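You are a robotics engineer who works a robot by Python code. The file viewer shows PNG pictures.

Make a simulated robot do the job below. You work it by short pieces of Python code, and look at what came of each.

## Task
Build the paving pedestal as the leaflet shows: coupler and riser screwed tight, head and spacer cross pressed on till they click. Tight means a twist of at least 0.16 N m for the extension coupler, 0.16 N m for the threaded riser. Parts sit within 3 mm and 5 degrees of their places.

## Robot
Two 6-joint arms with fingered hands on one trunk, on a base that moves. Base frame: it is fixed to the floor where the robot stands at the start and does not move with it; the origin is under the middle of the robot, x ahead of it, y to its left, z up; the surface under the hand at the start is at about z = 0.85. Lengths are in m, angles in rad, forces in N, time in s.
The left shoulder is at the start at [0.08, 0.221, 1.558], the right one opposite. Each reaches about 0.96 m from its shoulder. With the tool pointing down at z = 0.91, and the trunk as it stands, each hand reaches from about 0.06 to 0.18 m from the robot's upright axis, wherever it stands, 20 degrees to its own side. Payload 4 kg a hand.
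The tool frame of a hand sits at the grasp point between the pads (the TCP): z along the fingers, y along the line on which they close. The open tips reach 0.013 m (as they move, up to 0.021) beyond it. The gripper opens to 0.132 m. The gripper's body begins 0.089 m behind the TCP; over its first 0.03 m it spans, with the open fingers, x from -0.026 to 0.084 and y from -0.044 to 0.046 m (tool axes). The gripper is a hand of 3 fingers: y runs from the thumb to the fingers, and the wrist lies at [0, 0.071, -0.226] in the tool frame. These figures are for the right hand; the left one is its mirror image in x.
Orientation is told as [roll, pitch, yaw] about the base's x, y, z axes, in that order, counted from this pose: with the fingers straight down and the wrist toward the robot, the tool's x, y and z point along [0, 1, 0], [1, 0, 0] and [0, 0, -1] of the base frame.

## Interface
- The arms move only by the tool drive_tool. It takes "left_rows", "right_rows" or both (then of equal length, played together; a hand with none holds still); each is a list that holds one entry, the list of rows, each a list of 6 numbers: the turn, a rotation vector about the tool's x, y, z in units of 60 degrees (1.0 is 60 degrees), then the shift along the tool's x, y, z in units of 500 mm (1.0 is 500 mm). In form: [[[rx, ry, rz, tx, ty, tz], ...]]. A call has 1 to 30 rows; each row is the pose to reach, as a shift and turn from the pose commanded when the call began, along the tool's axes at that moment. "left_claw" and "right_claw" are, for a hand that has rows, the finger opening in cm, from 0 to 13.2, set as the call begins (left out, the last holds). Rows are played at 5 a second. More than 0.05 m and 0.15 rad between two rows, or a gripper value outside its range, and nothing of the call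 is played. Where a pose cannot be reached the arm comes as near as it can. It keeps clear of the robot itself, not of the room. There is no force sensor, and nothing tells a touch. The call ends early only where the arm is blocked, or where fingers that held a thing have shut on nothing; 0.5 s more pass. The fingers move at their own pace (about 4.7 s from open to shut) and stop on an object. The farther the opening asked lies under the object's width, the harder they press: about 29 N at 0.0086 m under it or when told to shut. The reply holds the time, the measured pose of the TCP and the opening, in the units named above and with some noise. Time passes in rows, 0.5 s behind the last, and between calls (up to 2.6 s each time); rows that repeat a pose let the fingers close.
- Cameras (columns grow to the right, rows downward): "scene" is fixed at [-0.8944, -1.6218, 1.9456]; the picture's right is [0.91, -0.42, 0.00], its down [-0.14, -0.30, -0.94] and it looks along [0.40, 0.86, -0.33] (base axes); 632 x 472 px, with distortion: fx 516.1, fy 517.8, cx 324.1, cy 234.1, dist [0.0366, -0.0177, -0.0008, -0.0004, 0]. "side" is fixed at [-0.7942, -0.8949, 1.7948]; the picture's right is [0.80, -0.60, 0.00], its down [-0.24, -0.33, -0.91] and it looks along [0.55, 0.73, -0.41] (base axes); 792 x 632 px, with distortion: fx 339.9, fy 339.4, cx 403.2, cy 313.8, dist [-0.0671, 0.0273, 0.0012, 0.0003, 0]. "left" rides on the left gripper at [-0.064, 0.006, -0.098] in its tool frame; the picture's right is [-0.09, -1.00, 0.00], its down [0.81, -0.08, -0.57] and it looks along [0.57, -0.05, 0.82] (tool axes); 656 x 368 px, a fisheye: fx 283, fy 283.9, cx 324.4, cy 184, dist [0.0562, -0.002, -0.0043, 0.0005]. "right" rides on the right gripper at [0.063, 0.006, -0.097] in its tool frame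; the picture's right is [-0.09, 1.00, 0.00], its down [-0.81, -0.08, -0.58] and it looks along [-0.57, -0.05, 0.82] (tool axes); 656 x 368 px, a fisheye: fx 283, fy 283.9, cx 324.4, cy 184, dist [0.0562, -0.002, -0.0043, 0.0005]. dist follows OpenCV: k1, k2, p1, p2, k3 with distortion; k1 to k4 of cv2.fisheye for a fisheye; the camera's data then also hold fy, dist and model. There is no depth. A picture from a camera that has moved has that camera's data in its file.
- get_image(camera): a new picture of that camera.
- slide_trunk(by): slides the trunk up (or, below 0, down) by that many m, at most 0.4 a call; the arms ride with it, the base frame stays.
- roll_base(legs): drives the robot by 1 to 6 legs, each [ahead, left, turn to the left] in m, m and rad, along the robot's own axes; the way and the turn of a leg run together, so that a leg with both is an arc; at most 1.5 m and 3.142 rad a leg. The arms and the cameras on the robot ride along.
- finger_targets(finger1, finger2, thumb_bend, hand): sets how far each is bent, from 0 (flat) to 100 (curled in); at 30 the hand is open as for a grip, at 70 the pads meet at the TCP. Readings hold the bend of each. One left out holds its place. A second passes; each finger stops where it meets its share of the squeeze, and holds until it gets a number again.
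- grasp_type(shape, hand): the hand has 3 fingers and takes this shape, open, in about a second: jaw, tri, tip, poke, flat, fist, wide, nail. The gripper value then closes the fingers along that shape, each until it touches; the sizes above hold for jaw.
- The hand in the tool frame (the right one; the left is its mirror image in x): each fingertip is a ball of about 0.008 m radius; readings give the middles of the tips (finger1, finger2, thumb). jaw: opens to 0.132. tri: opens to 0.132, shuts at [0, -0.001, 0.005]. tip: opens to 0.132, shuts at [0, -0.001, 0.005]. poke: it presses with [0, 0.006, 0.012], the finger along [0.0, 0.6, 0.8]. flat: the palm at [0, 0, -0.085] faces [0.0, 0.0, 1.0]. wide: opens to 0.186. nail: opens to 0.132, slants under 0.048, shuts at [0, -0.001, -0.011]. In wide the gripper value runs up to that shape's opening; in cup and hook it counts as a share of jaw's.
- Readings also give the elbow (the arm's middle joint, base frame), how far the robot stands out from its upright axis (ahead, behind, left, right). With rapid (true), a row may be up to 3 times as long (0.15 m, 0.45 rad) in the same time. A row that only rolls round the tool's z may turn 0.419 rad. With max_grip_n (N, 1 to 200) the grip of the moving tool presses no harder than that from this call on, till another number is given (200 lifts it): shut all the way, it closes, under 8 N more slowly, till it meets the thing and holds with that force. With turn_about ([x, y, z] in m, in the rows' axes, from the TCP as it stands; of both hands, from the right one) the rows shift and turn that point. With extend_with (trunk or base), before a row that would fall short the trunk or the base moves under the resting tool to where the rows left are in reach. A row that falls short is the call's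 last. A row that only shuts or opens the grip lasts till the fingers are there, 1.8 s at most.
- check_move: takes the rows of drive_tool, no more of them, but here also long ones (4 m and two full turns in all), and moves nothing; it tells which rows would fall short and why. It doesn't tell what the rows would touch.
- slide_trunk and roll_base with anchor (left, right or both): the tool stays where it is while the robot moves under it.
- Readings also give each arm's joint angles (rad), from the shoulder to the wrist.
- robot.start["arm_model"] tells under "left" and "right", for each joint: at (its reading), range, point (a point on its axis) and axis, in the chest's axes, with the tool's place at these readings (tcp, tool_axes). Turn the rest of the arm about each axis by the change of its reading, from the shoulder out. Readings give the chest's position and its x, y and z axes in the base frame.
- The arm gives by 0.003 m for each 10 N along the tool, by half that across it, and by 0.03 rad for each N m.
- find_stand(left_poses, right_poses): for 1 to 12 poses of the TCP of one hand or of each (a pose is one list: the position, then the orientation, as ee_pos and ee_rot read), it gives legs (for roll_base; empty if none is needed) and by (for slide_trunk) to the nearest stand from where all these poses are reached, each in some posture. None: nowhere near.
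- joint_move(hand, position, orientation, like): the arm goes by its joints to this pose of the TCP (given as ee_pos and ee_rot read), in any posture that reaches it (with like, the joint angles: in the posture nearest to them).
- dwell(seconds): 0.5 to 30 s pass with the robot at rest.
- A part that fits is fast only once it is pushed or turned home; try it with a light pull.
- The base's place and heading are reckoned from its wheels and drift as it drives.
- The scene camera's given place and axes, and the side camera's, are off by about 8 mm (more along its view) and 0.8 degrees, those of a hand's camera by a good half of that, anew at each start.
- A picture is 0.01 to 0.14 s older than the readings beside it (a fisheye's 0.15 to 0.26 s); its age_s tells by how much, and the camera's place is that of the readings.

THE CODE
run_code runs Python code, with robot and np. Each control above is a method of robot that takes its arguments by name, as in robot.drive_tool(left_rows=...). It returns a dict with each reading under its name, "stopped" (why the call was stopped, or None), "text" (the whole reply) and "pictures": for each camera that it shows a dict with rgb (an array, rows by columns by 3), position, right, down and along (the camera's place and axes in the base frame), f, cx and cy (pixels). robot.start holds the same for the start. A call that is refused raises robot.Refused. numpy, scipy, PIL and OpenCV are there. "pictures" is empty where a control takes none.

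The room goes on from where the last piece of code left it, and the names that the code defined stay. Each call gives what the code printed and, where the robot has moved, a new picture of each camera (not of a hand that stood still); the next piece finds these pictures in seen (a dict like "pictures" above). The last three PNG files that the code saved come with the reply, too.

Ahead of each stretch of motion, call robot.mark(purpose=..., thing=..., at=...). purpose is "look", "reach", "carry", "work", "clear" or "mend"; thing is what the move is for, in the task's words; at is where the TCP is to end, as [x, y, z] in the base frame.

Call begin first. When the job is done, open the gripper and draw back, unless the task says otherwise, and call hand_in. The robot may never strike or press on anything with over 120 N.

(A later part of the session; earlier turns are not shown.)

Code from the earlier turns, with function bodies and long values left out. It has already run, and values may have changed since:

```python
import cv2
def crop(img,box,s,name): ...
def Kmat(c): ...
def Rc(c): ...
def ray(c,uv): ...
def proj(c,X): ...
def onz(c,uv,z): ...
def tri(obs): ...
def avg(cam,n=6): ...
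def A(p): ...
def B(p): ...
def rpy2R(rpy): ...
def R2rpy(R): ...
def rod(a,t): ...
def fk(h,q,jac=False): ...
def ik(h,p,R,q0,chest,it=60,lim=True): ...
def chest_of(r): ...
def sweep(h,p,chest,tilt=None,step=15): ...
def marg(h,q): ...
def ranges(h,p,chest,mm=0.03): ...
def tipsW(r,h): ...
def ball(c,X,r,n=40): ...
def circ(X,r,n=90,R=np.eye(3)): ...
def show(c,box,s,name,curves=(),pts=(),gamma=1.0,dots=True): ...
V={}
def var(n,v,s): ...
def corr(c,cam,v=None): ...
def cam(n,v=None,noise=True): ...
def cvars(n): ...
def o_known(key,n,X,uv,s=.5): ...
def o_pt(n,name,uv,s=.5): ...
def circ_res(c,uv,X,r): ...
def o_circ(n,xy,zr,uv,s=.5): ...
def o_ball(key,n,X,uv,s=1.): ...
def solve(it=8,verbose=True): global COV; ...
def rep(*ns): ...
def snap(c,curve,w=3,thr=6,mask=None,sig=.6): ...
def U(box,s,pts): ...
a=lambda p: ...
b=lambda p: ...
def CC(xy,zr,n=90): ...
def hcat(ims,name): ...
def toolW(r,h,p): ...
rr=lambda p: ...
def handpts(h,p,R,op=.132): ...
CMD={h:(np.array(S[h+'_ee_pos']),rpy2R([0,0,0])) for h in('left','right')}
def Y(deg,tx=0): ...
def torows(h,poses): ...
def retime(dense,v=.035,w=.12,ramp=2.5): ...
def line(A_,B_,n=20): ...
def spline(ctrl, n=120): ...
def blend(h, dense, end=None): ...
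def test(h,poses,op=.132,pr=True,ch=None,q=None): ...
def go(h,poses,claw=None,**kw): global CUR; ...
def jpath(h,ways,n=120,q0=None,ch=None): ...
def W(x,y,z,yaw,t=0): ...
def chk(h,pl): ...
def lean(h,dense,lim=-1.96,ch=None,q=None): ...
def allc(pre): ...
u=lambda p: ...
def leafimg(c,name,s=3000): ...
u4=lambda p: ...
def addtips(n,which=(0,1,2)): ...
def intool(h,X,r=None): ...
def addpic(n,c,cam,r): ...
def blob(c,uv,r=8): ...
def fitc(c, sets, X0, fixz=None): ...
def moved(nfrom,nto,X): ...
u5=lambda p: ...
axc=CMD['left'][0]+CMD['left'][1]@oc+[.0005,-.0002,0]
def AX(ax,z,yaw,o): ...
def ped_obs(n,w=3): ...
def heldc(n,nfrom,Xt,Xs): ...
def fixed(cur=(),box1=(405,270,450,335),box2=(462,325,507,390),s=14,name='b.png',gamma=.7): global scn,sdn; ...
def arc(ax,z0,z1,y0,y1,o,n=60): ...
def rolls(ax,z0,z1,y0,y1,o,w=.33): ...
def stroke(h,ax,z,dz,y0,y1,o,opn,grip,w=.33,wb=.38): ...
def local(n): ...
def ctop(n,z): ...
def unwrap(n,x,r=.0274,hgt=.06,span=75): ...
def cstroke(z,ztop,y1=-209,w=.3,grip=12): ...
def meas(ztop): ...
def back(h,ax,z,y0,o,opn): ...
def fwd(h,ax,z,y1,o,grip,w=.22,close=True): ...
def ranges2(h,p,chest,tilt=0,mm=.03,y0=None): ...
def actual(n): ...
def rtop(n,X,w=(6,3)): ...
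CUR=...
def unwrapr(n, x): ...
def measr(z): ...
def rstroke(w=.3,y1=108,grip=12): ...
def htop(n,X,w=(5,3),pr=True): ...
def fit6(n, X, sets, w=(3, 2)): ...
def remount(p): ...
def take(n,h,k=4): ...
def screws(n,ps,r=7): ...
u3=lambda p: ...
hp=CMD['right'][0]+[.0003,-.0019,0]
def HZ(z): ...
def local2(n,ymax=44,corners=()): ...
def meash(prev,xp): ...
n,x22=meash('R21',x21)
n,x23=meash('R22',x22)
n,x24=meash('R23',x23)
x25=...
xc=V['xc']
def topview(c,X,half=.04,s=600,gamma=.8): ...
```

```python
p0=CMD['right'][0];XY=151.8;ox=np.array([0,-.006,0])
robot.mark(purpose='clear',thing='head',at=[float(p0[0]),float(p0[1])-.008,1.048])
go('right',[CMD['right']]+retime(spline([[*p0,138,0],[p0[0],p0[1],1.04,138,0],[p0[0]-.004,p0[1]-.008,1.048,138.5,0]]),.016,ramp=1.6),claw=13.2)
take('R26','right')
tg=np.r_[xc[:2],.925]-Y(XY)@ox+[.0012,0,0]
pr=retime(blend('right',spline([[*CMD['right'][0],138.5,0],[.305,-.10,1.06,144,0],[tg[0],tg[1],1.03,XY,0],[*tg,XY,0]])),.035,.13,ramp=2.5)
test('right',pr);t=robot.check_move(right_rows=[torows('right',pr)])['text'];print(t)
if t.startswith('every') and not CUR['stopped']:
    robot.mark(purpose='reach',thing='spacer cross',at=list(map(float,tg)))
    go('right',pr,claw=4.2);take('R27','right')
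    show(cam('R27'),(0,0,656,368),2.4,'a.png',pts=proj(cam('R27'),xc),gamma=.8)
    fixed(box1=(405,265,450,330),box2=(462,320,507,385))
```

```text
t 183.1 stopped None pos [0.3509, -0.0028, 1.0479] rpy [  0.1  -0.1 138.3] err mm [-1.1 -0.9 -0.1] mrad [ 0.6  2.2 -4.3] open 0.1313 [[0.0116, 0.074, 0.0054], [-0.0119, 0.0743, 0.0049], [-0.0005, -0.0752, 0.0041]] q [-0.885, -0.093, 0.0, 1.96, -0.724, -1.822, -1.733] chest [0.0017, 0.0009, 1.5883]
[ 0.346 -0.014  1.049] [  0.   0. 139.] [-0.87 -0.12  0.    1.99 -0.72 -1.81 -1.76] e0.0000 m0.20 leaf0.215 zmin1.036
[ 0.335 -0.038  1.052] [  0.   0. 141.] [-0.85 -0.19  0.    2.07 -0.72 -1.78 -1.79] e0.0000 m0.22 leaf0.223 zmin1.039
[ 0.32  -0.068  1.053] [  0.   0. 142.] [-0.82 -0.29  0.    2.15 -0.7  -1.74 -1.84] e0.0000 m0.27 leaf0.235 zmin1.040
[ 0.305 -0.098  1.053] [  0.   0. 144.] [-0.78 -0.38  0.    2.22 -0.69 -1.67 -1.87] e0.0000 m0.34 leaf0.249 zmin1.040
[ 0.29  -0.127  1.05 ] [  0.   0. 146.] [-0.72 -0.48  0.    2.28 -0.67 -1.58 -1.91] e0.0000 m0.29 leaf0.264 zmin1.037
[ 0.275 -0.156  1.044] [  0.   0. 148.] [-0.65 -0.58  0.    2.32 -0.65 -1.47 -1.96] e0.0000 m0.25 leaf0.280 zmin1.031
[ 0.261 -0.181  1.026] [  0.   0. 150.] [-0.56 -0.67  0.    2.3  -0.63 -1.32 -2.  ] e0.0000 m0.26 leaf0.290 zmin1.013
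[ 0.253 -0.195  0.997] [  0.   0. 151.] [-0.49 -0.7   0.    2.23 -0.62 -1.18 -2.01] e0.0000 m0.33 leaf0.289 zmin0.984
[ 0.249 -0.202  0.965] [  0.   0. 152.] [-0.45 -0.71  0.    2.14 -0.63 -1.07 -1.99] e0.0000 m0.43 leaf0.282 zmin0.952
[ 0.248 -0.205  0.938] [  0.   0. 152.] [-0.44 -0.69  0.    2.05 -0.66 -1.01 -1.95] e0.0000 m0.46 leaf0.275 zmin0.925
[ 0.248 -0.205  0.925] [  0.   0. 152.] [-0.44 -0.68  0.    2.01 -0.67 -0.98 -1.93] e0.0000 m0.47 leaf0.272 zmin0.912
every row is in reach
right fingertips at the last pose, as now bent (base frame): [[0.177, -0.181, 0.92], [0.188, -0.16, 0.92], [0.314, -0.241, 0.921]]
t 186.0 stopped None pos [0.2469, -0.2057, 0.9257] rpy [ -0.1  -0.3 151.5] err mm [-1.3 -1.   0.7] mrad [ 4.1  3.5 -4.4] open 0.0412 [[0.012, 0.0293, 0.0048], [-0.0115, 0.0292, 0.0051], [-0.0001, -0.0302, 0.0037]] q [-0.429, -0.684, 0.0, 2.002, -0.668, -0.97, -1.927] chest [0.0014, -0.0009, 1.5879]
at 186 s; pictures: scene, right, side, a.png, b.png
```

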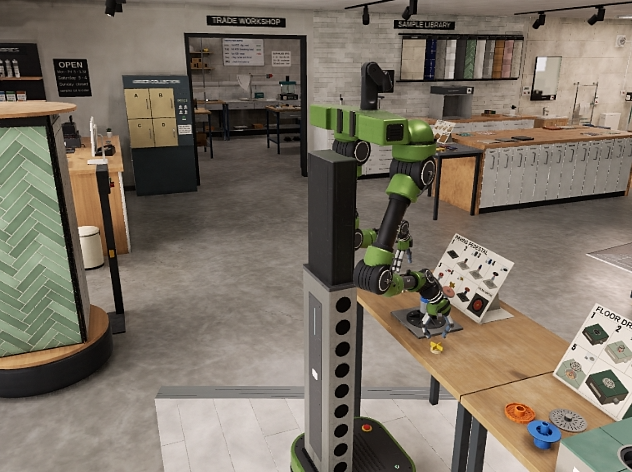

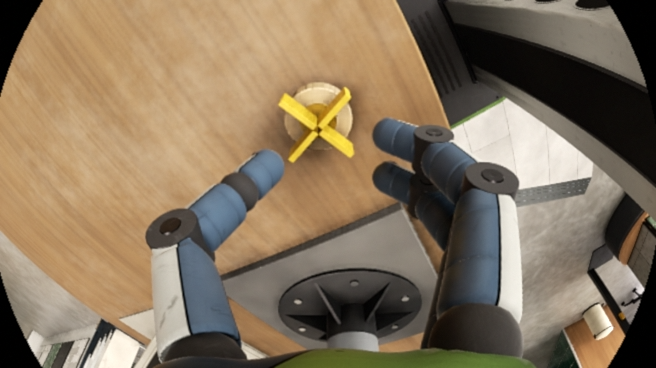

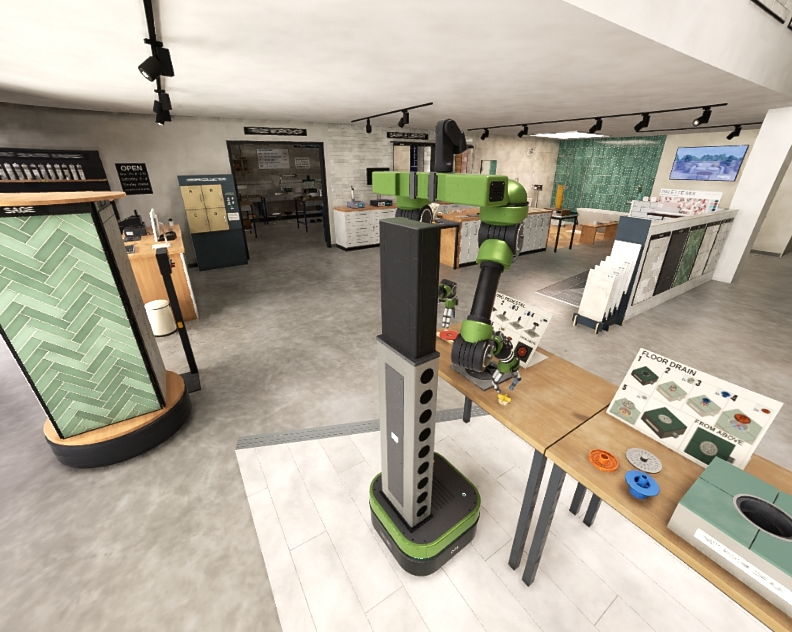

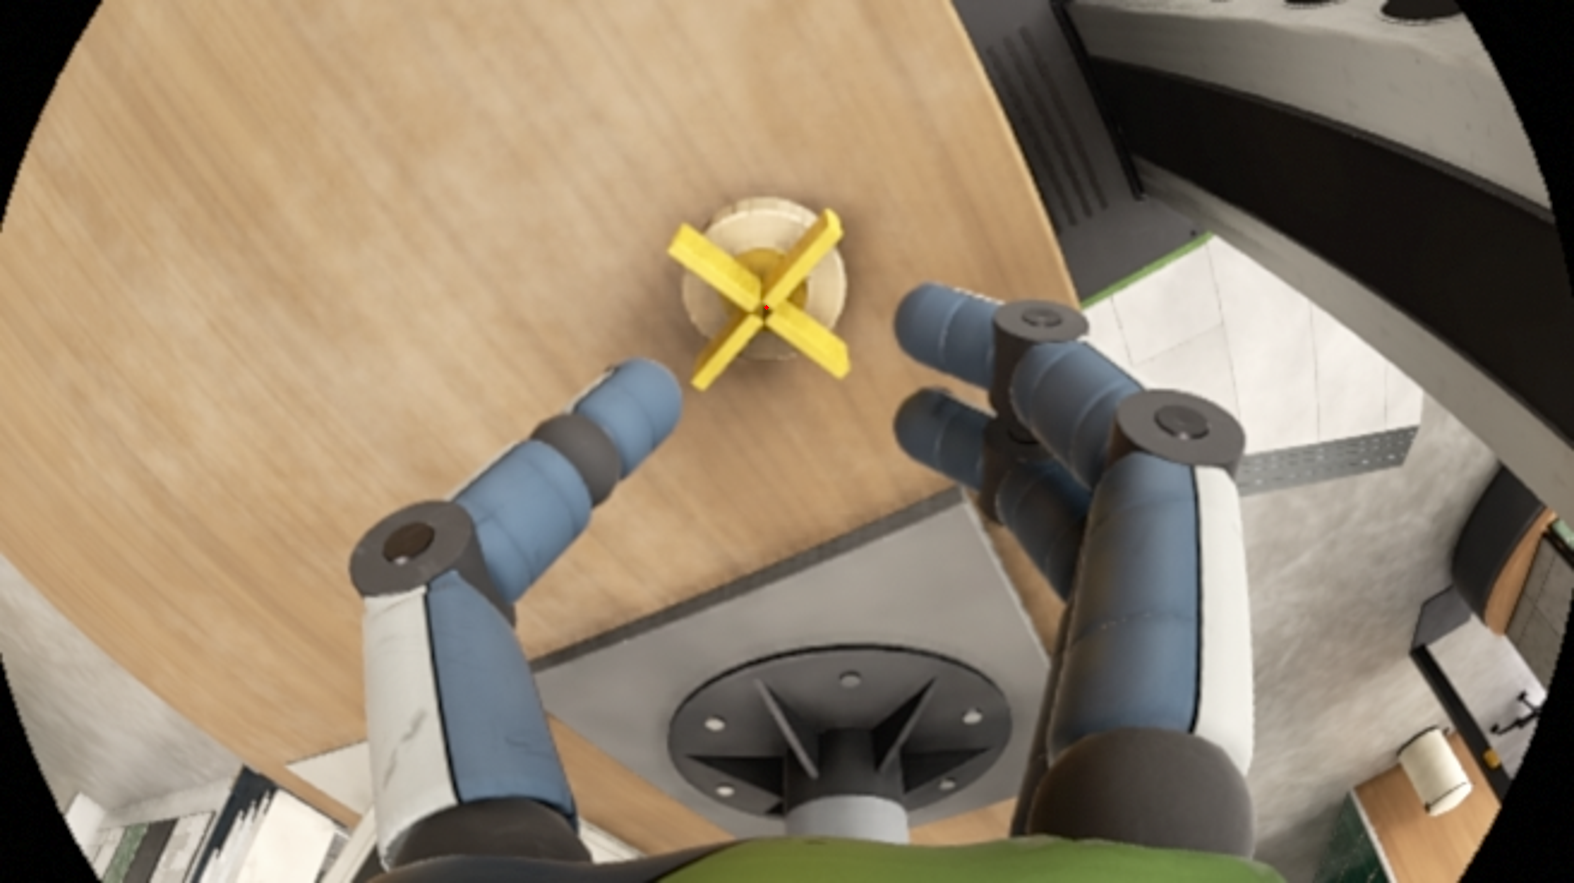

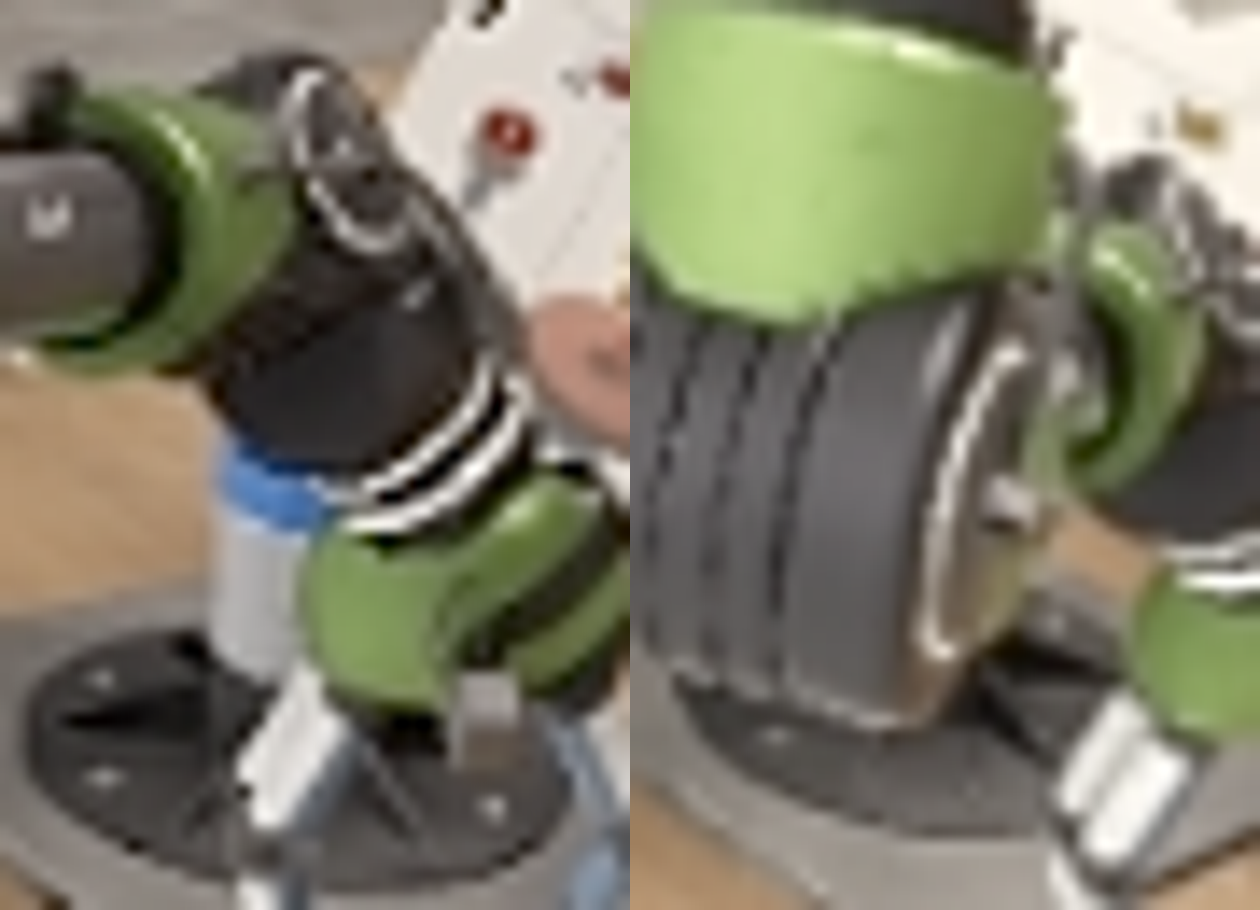

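```python
local2('R26');HS2=[(0,.0601,lambda x,y:y>110),(.004,.0066,None),(-.003,.0601,lambda x,y:y<100)];x26=fit6('R26',x25[:3],HS2,(5,3,2))
for k,obs in {'ra':[('L1',u4((848,648))),('L22',u((592,389))),('L2',u((940,603)))],'rb_':[('L1',u4((885,815))),('L22',u((750,483))),('L2',u((957,700)))],'rc':[('L1',u4((1365,697))),('L22',u((1063,150))),('L0',U((0,0),2.2,(900,339))),('L2',u((1291,613)))]}.items():
    print(k,tri([(cam(n),uv[0]) for n,uv in obs]))
rep('red','red_o','red_i')
rz=V['red_o'][0];cur=[circ(np.r_[V['red'],rz],.0585),circ(np.r_[V['red'],rz-.003],.0585)]
hcat([show(cam('L2'),(380,180,560,300),5,None,cur,gamma=.8),show(cam('L22'),(295,75,365,145),8,None,[circ(np.r_[V['red'],rz],.0172),circ(np.r_[V['red'],rz-.003],.0172)],gamma=.6)],'b.png')
show(cam('R26'),(0,0,656,368),2.2,'a.png',[circ(x26[:3],.0601)],gamma=.7);
take('L24','left');print(CMD['left'][0],CUR['left_ee_pos'],actual('L23')[0],actual('L22')[0])
PS=[(0,.0585,None),(0,.0172,lambda x,y:y<100)]
xp=fit6('L24',np.r_[V['red'],rz],PS,(5,3,2));print(intool('left',xp[:3]))
```

```text
local2 3 38 [28, 25, 4] [-0.2558  1.3078 -2.0975  0.5314 -0.8666 -0.448 ]
R26 centre [0.3545 0.0071 1.012 ] tilt deg [-0.16 -0.03] rms 0.37
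ra (array([0.436 , 0.2934, 0.8666]), [array([-0.1, -0. ]), array([-0. ,  0.5]), array([ 0.4, -0.3])])
rb_ (array([0.4963, 0.2907, 0.8667]), [array([-0.7,  0.3]), array([-0. , -0.5]), array([0.7, 0.1])])
rc (array([0.504 , 0.431 , 0.8663]), [array([0.1, 0. ]), array([ 0.1, -0.5]), array([0.1, 0.8]), array([-1. ,  0.2])])
red [0.4633 0.3622] +- [0.5 0.5]
red_o [0.8698 0.0585] +- [0.7 0.2]
red_i [0.8697 0.0172] +- [0.8 0.1]
[0.464 0.363 0.965] [0.4621, 0.361, 0.9646] [0.4616 0.3626 0.9619] [0.461  0.362  0.9426]
L24 centre [0.4644 0.3606 0.8692] tilt deg [ 0.04 -0.07] rms 0.38
[ 0.0013 -0.0018  0.0954]
at 186 s; pictures: b.png, a.png
```

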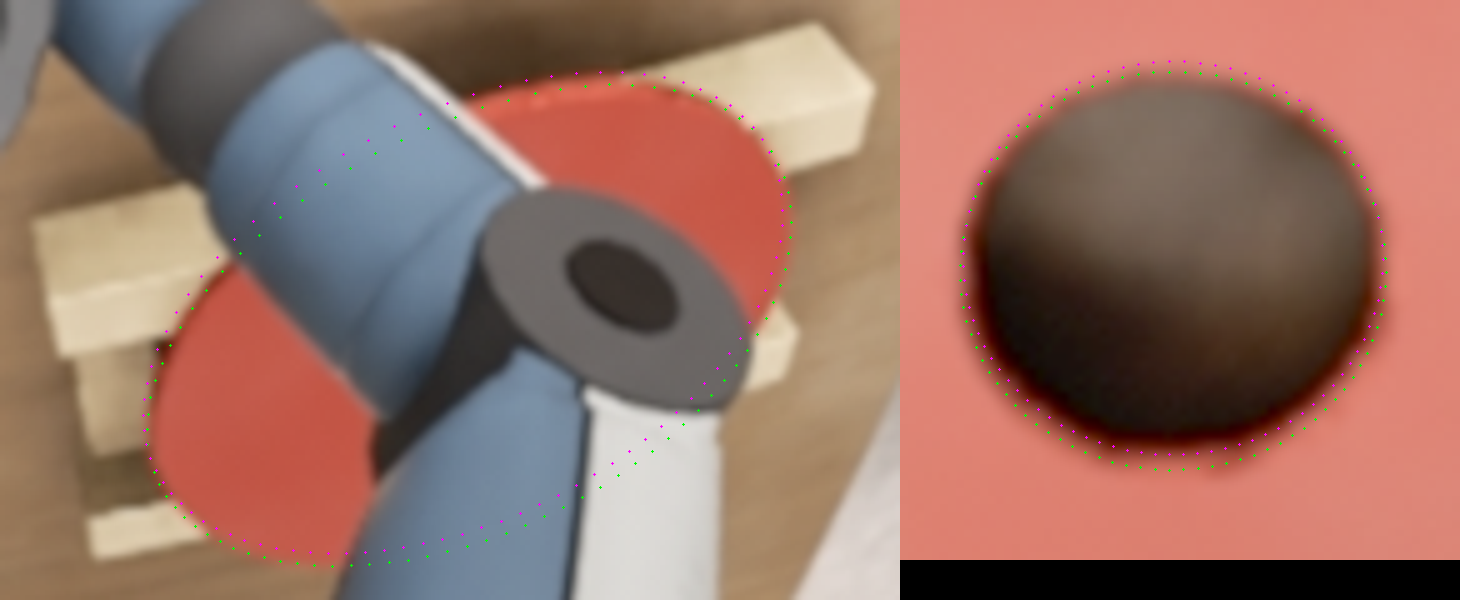

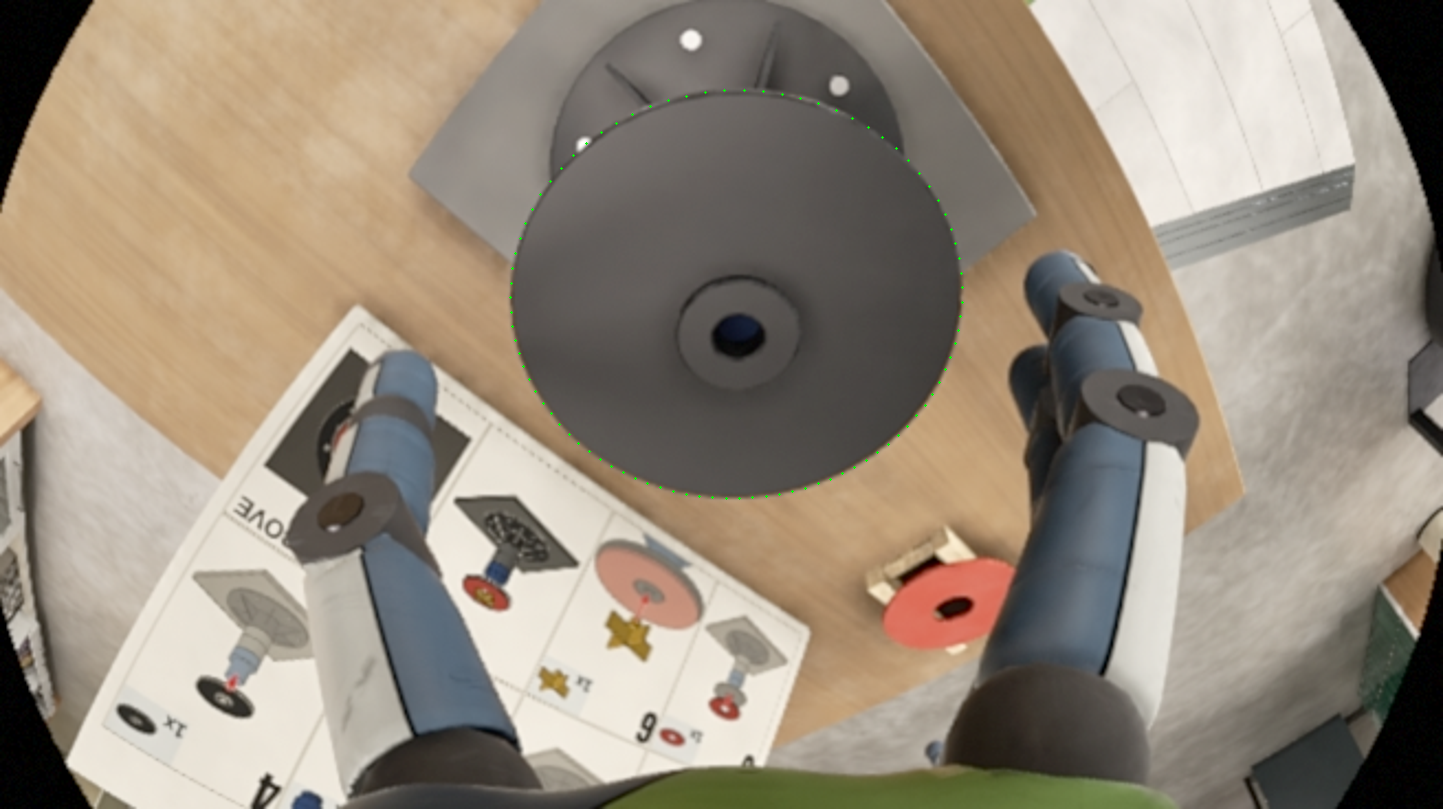

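```python
g=CMD['left'][0]+(xp[:3]-CUR['left_ee_pos'])+[0,0,.0031];print(g)
pl=retime(line(CMD['left'],(g,Y(-152.5))),.022,ramp=3);test('left',pl[-1:]);t=robot.check_move(left_rows=[torows('left',pl)])['text'];print(t)
if t.startswith('every'):
    robot.mark(purpose='reach',thing='red pad',at=list(map(float,g)))
    go('left',pl);take('L25','left')
    PS=[(0,.0585,None),(0,.0172,lambda x,y:y<160)]
    xp=fit6('L25',xp[:3],PS,(7,4,2));it=intool('left',xp[:3]);print(it)
    if abs(it[0])<.002 and abs(it[1])<.0025 and .0021<it[2]<.0043:
        go('left',[CMD['left']],claw=0,max_grip_n=8);take('L26','left')
        PS=[(0,.0585,lambda x,y:y<105 or y>215),(0,.0172,lambda x,y:y<160)]
        xp=fit6('L26',xp[:3],PS,(7,4,2));print(intool('left',xp[:3]));n='L26'
    else:n='L25'
    show(cam(n),(0,0,656,368),2.4,'a.png',[circ(xp[:3],.0585),circ(xp[:3],.0172)],gamma=.8)
```

```text
[0.4663 0.3626 0.8727]
[0.466 0.363 0.873] [   0.    0. -152.] [ 0.33 -0.06  0.    1.41 -0.16 -0.67 -2.9 ] e0.0000 m0.10 leaf0.093 zmin0.860
every row is in reach
left fingertips at the last pose, as now bent (base frame): [[0.393, 0.338, 0.867], [0.404, 0.317, 0.867], [0.532, 0.397, 0.868]]
t 187.8 stopped None pos [0.4627, 0.3636, 0.8723] rpy [  -0.2    0.1 -152.2] err mm [-3.6  1.  -0.4] mrad [4.5 0.1 4.6] open 0.1316 [[-0.0118, 0.0735, 0.0052], [0.0119, 0.0739, 0.0059], [-0.0007, -0.0762, 0.0035]] q [0.323, -0.066, 0.0, 1.41, -0.173, -0.66, -2.882] chest [0.0016, -0.0009, 1.5879]
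L25 centre [0.4628 0.3635 0.8679] tilt deg [ 0.11 -0.32] rms 0.34
[ 0.0001 -0.0001  0.0044]
at 188 s; pictures: scene, left, side, a.png
```

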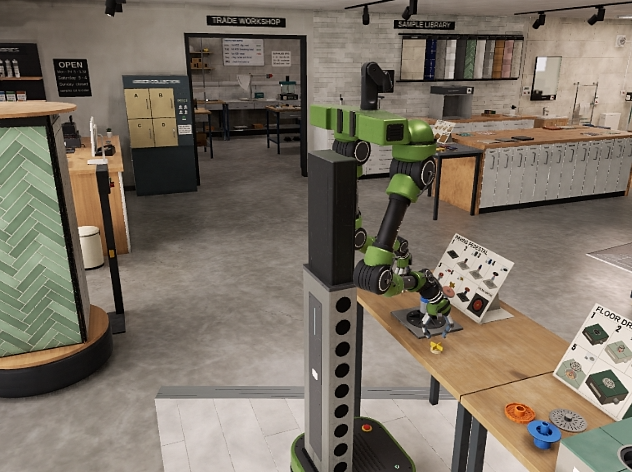

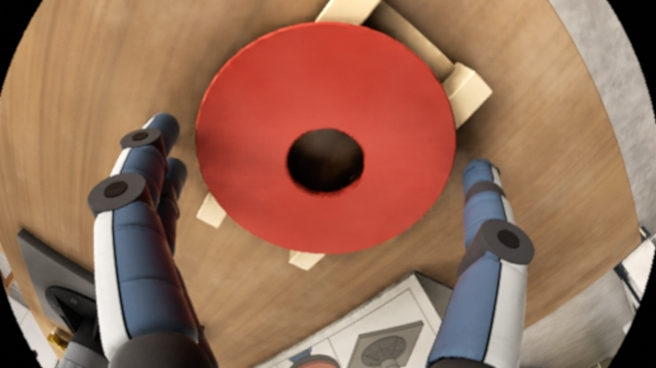

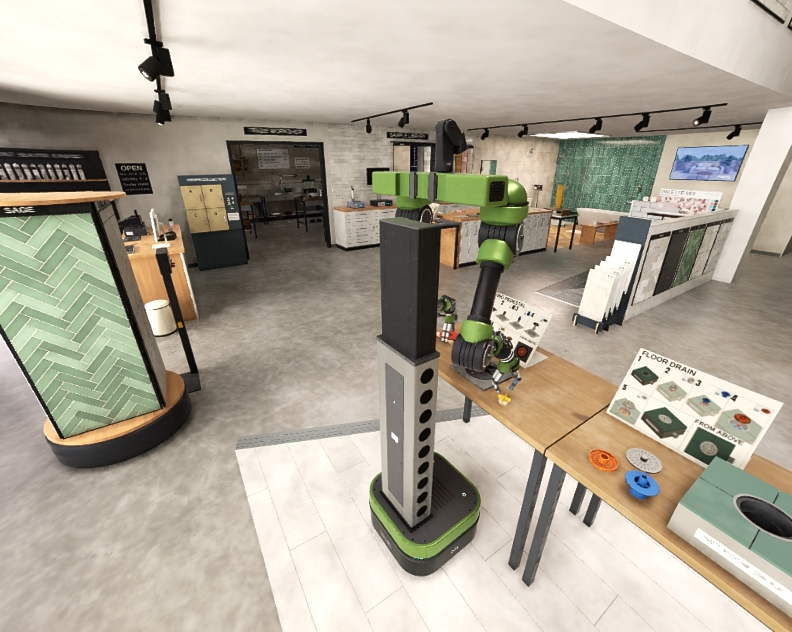

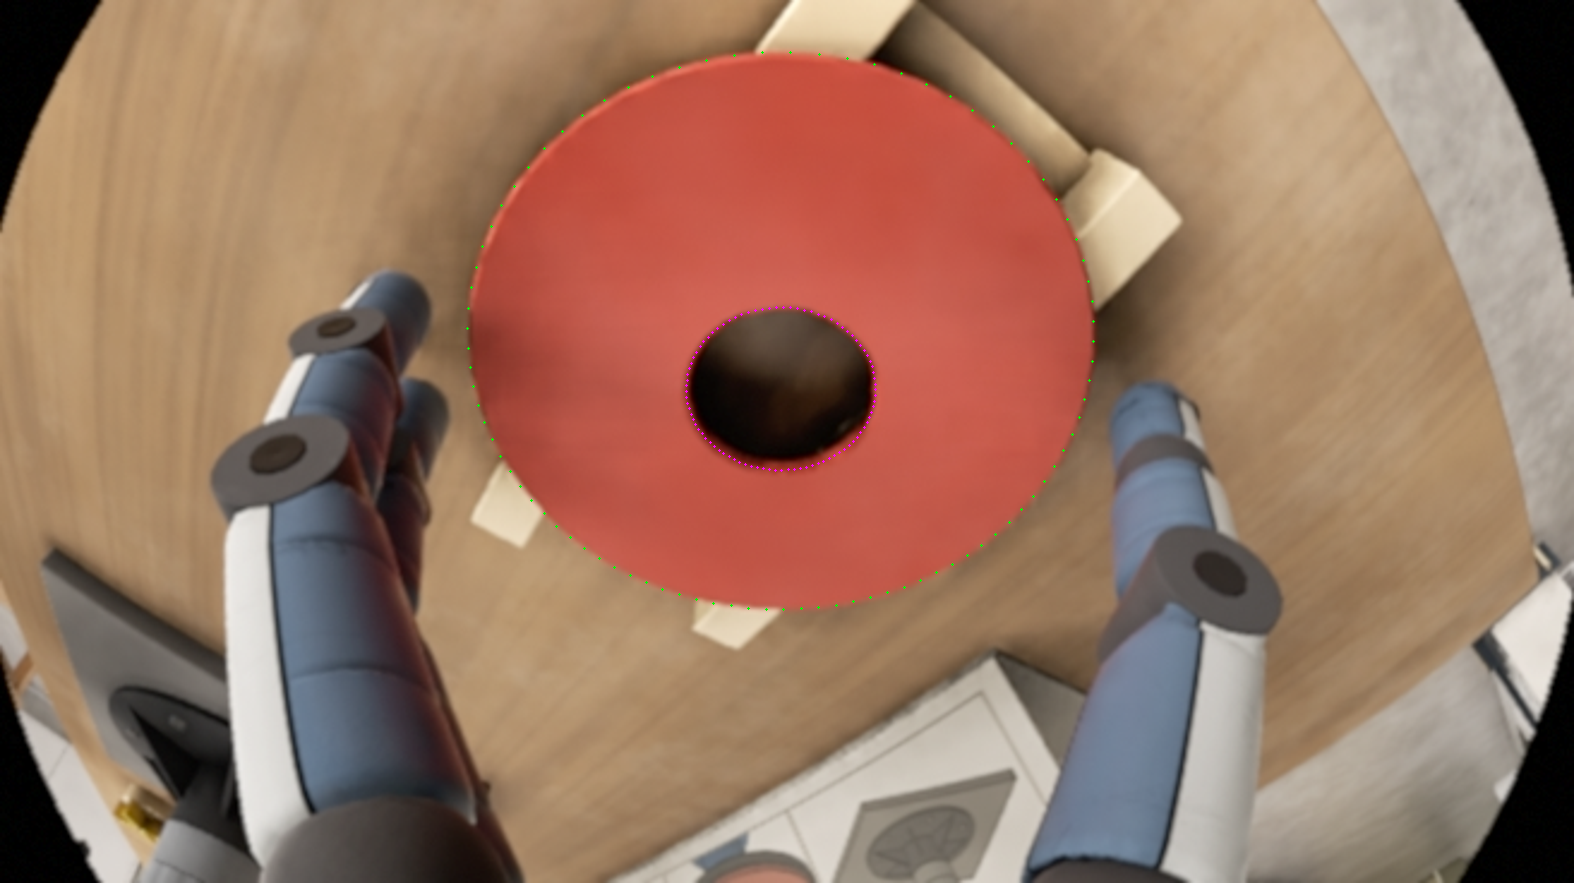

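```python
go('left',[CMD['left']],claw=0,max_grip_n=8);take('L26','left')
PS=[(0,.0585,lambda x,y:y<105 or y>215),(0,.0172,lambda x,y:y<160)]
xp=fit6('L26',xp[:3],PS,(7,4,2));it=intool('left',xp[:3]);print(it)
show(cam('L26'),(0,0,656,368),2.4,'a.png',[circ(xp[:3],.0585),circ(xp[:3],.0172)],gamma=.8)
p0=CMD['left'][0];tg=AX(axc,1.05,-152.5,np.r_[it[:2],0])[0];print(axc,tg)
pl=retime(blend('left',spline([[*p0,-152.5,0],[p0[0]-.003,p0[1]-.008,1.0,-152.5,0],[.395,.14,1.07,-152.5,0],[*tg,-152.5,0]])),.033,.13,ramp=3)
test('left',pl);chk('left',pl)
```

```text
t 189.3 stopped None pos [0.4623, 0.3636, 0.8719] rpy [  -0.2    0.1 -152.2] err mm [-4.   1.  -0.8] mrad [4.5 0.1 4.6] open 0.1088 [[-0.0121, 0.0621, 0.0048], [0.0127, 0.0617, 0.0048], [0.0, -0.0639, 0.0046]] q [0.325, -0.066, 0.0, 1.41, -0.175, -0.658, -2.882] chest [0.0016, -0.0009, 1.5879]
L26 centre [0.4634 0.3631 0.8711] tilt deg [-0.06 -0.38] rms 0.26
[ 0.001  -0.0007  0.0008]
[0.3545 0.0078 0.995 ] [0.3534 0.0083 1.05  ]
[0.466 0.362 0.883] [   0.    0. -152.] [ 0.33 -0.07  0.    1.45 -0.15 -0.7  -2.91] e0.0000 m0.09 leaf0.094 zmin0.870
[0.465 0.359 0.904] [   0.    0. -152.] [ 0.32 -0.09  0.    1.54 -0.15 -0.76 -2.91] e0.0000 m0.09 leaf0.098 zmin0.891
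[0.462 0.351 0.934] [   0.    0. -152.] [ 0.3  -0.12  0.    1.65 -0.15 -0.85 -2.9 ] e0.0000 m0.10 leaf0.103 zmin0.921
[0.458 0.339 0.963] [   0.    0. -152.] [ 0.27 -0.14  0.    1.76 -0.17 -0.94 -2.88] e0.0000 m0.12 leaf0.108 zmin0.950
[0.453 0.321 0.988] [   0.    0. -152.] [ 0.22 -0.17  0.    1.86 -0.2  -1.02 -2.84] e0.0000 m0.16 leaf0.115 zmin0.975
[0.446 0.299 1.009] [   0.    0. -152.] [ 0.15 -0.2   0.    1.95 -0.23 -1.09 -2.78] e0.0000 m0.22 leaf0.124 zmin0.996
[0.437 0.273 1.024] [   0.    0. -152.] [ 0.07 -0.23  0.    2.02 -0.28 -1.15 -2.7 ] e0.0000 m0.30 leaf0.137 zmin1.011
[0.428 0.245 1.036] [   0.    0. -152.] [-0.02 -0.25  0.    2.07 -0.34 -1.21 -2.62] e0.0000 m0.38 leaf0.148 zmin1.023
[0.419 0.216 1.044] [   0.    0. -152.] [-0.13 -0.26  0.    2.11 -0.39 -1.27 -2.53] e0.0000 m0.46 leaf0.158 zmin1.031
[0.41  0.187 1.05 ] [   0.    0. -152.] [-0.24 -0.27  0.    2.13 -0.45 -1.32 -2.43] e0.0000 m0.44 leaf0.168 zmin1.037
[0.401 0.157 1.054] [   0.    0. -152.] [-0.35 -0.27  0.    2.14 -0.5  -1.39 -2.34] e0.0000 m0.42 leaf0.176 zmin1.041
[0.391 0.128 1.057] [   0.    0. -152.] [-0.46 -0.26  0.    2.14 -0.55 -1.45 -2.25] e0.0000 m0.43 leaf0.184 zmin1.044
[0.382 0.098 1.057] [   0.    0. -152.] [-0.57 -0.24  0.    2.13 -0.59 -1.51 -2.17] e0.0000 m0.44 leaf0.191 zmin1.044
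[0.372 0.068 1.056] [   0.    0. -152.] [-0.68 -0.21  0.    2.1  -0.63 -1.57 -2.09] e0.0000 m0.44 leaf0.197 zmin1.043
[0.363 0.038 1.054] [   0.    0. -152.] [-0.77 -0.18  0.    2.06 -0.66 -1.62 -2.01] e0.0000 m0.39 leaf0.202 zmin1.041
[0.357 0.018 1.051] [   0.    0. -152.] [-0.83 -0.16  0.    2.03 -0.67 -1.65 -1.97] e0.0000 m0.36 leaf0.205 zmin1.038
[0.353 0.008 1.05 ] [   0.    0. -152.] [-0.86 -0.14  0.    2.02 -0.68 -1.66 -1.94] e0.0000 m0.35 leaf0.206 zmin1.037
every row is in reach
left fingertips at the last pose, as now bent (base frame): [[0.291, -0.01, 1.044], [0.302, -0.031, 1.044], [0.408, 0.037, 1.045]]
at 189 s; pictures: scene, left, side, a.png
```

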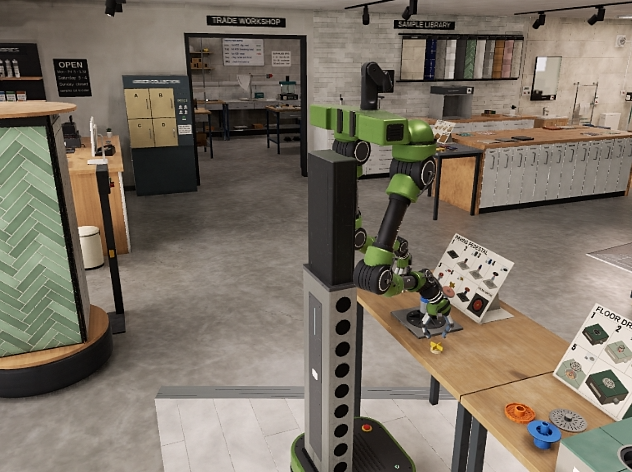

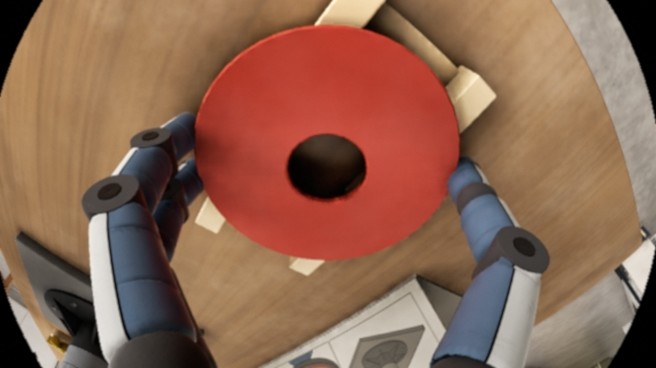

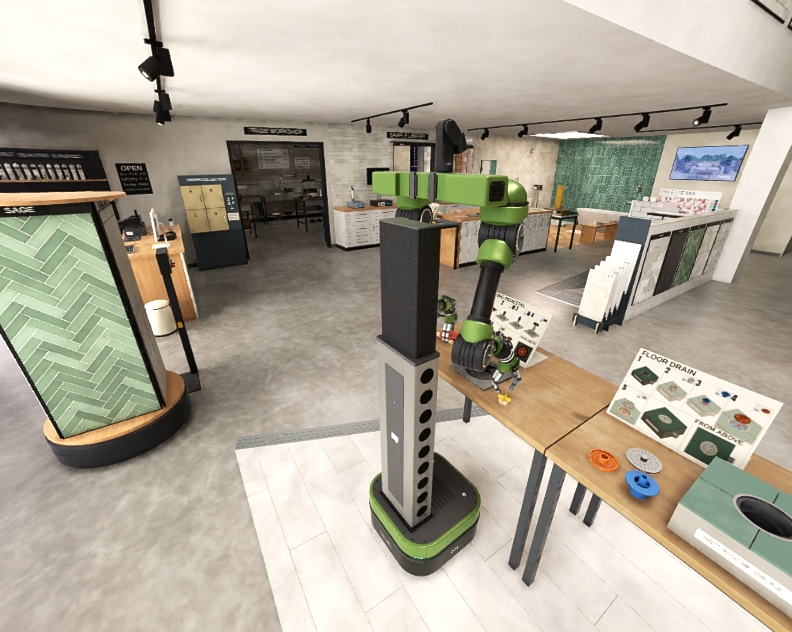

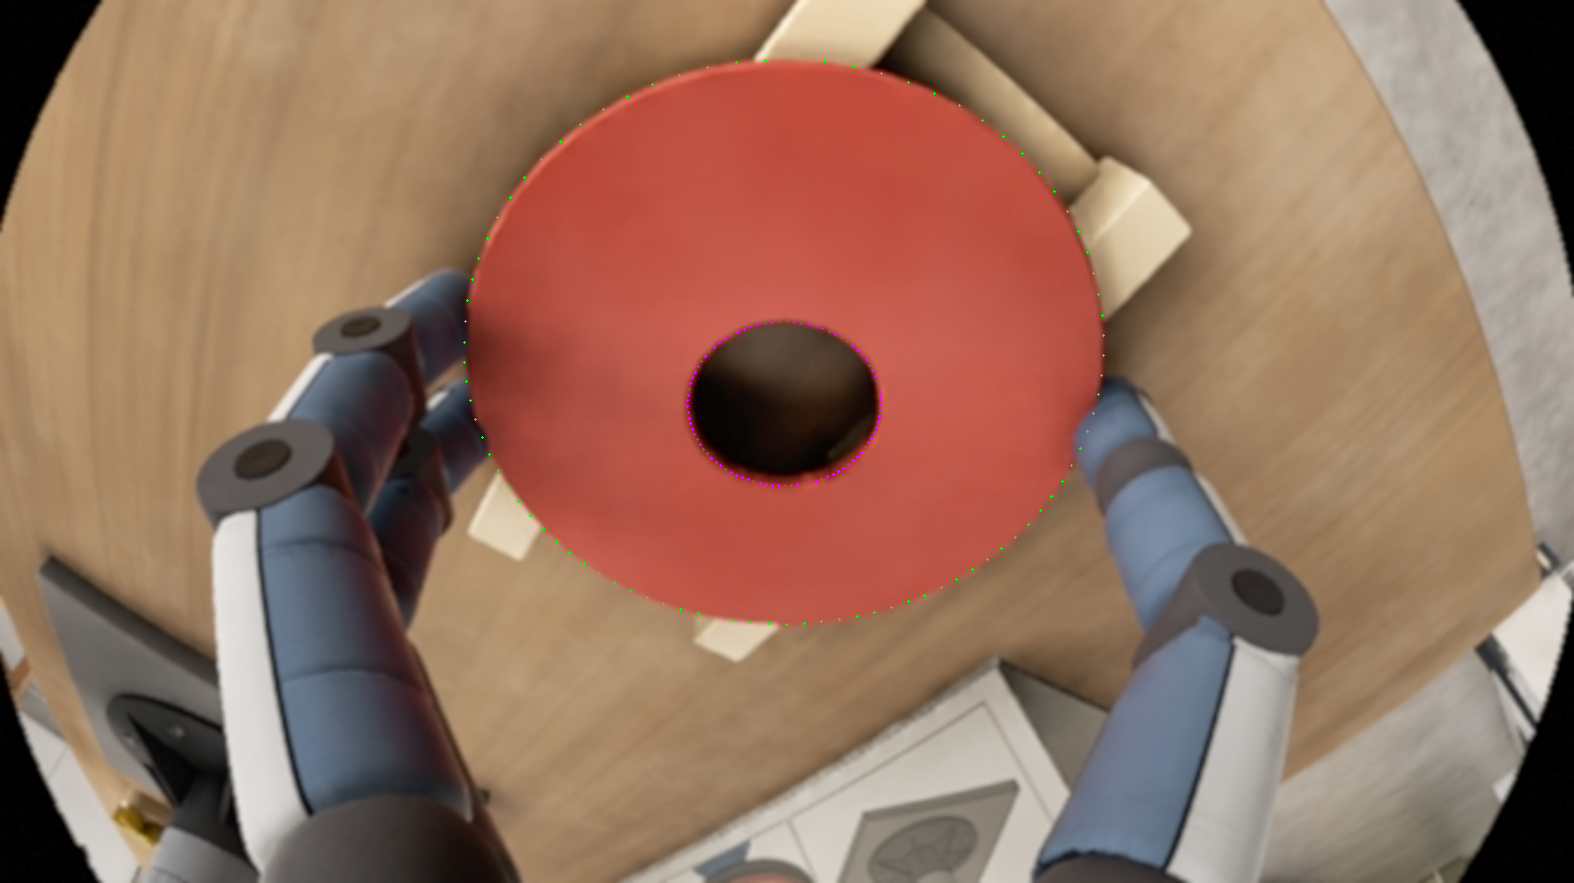

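```python
tg=AX(axc,1.033,-152.5,np.array([.0008,-.0002,0]))[0]+[.0012,-.0005,0];print(tg)
def soft_end(ps,f=.8):
    a_,b_=ps[-2],ps[-1];return ps[:-1]+[line(a_,b_,11)[int(f*10)],b_]
pl=soft_end(retime(blend('left',spline([[*p0,-152.5,0],[p0[0]-.003,p0[1]-.008,1.0,-152.5,0],[.395,.14,1.07,-152.5,0],[tg[0],tg[1],1.06,-152.5,0],[*tg,-152.5,0]])),.033,.13,ramp=3))
print(np.array([p for p,R in pl[-7:]]))
robot.mark(purpose='carry',thing='red pad',at=[float(tg[0]),float(tg[1]),1.023])
go('left',pl);take('L27','left');local2('L27',ymax=24)
xp2=fit6('L27',moved('L26','L27',xp[:3]),PS,(6,3,2));pa,Ra=actual('L27');print('in tool',(xp2[:3]-pa)@Ra,'cmd-actual',CMD['left'][0]-pa)
HC=np.array([.3544,.0071,1.0124])
show(cam('L27'),(130,0,530,290),3.5,'a.png',[circ(xp2[:3],.0585),circ(HC+[0,0,.004],.0066,30),circ(HC+[0,0,.004],.0158,40),circ(HC,.0601)],gamma=.55);
```

```text
[0.3552 0.0079 1.033 ]
[[0.3888 0.1188 1.0643]
 [0.3793 0.088  1.0656]
 [0.37   0.0571 1.0632]
 [0.361  0.0271 1.0557]
 [0.356  0.0107 1.0432]
 [0.3554 0.0085 1.035 ]
 [0.3552 0.0079 1.033 ]]
t 193.8 stopped None pos [0.3527, 0.007, 1.0328] rpy [   0.     0.1 -152.8] err mm [-2.5 -0.9 -0.2] mrad [ 0.5 -0.9 -4.4] open 0.1087 [[-0.0123, 0.0611, 0.0048], [0.0118, 0.0609, 0.0046], [0.0, -0.0639, 0.0046]] q [-0.862, -0.148, 0.0, 1.969, -0.677, -1.614, -1.906] chest [0.0008, -0.0004, 1.5871]
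local2 0 14 [25, 9, 15] [ 0.3453 -0.6757 -2.4591 -0.6342 -0.8948  0.223 ]
L27 centre [0.3545 0.0058 1.0298] tilt deg [-0.6 -0.2] rms 0.48
in tool [ 0.0011 -0.001   0.0005] cmd-actual [0.0021 0.0016 0.0027]
at 194 s; pictures: scene, left, side, a.png
```

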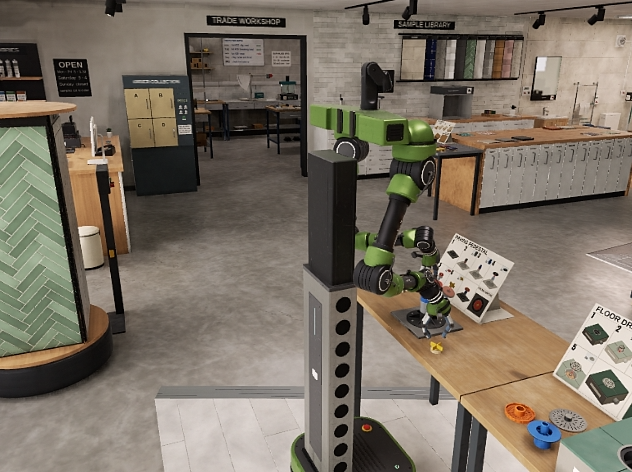

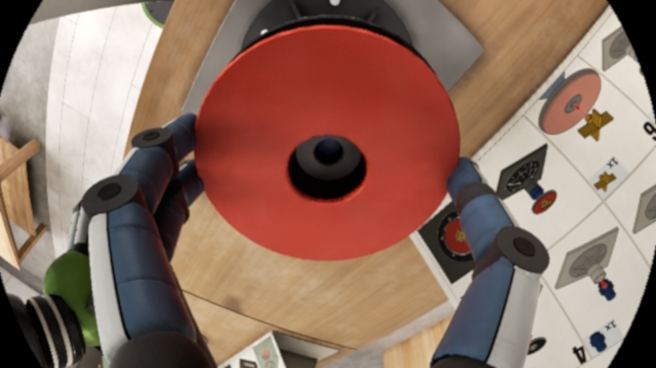

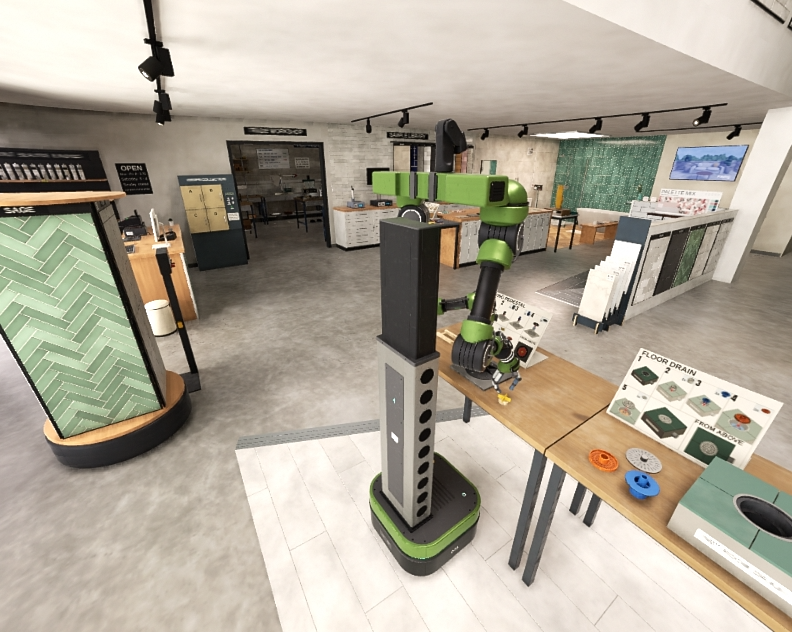

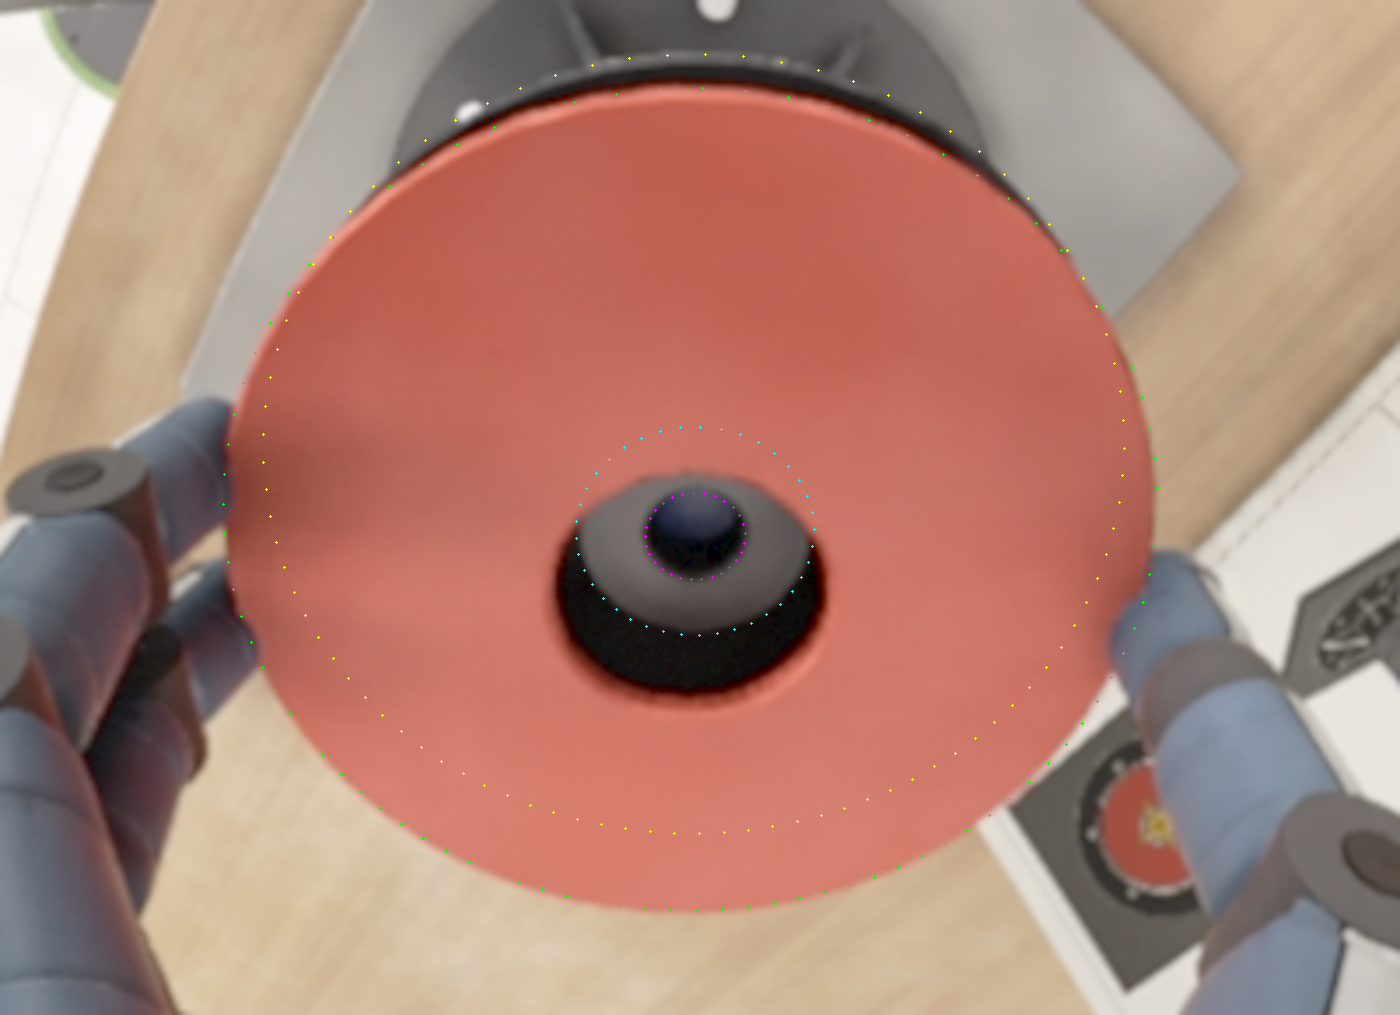

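```python
g=CMD['left'][0]+[.0002,.0014,-.009]
go('left',soft_end(retime(line(CMD['left'],(g,Y(-152.5))),.004,ramp=1)))
take('L28','left');local2('L28',ymax=24)
xp3=fit6('L28',moved('L27','L28',xp2[:3]),PS,(6,3,2));pa,Ra=actual('L28');print('in tool',(xp3[:3]-pa)@Ra,'cmd-actual',CMD['left'][0]-pa)
c=cam('L28');print('hole',fitc(c,[(snap(c,circ(HC+[0,0,.004],.0066,40),3,thr=2),0,.0066)],HC,fixz=HC[2]+.004))
show(c,(130,0,530,290),3.5,'a.png',[circ(xp3[:3],.0585),circ(HC+[0,0,.004],.0066,30),circ(HC+[0,0,.004],.0158,40),circ(HC,.0601)],gamma=.55);
```

```text
t 194.9 stopped None pos [0.3531, 0.0078, 1.024] rpy [   0.1   -0.1 -152.8] err mm [-2.3 -1.5  0. ] mrad [-1.3  0.4 -5.4] open 0.1086 [[-0.0123, 0.0611, 0.0048], [0.0118, 0.0609, 0.0046], [0.0, -0.0639, 0.0046]] q [-0.859, -0.154, 0.0, 1.948, -0.674, -1.593, -1.894] chest [0.0005, -0.0003, 1.5871]
local2 0 14 [24, 9, 15] [ 0.3842  0.2525 -1.5466  0.4102 -1.0758  0.4527]
L28 centre [0.3548 0.0075 1.0219] tilt deg [-0.8  -0.03] rms 0.37
in tool [ 0.0011 -0.0009  0.0005] cmd-actual [0.0019 0.0013 0.0015]
hole (array([0.3543, 0.0074, 1.0164]), np.float64(0.09))
at 195 s; pictures: scene, left, side, a.png
```

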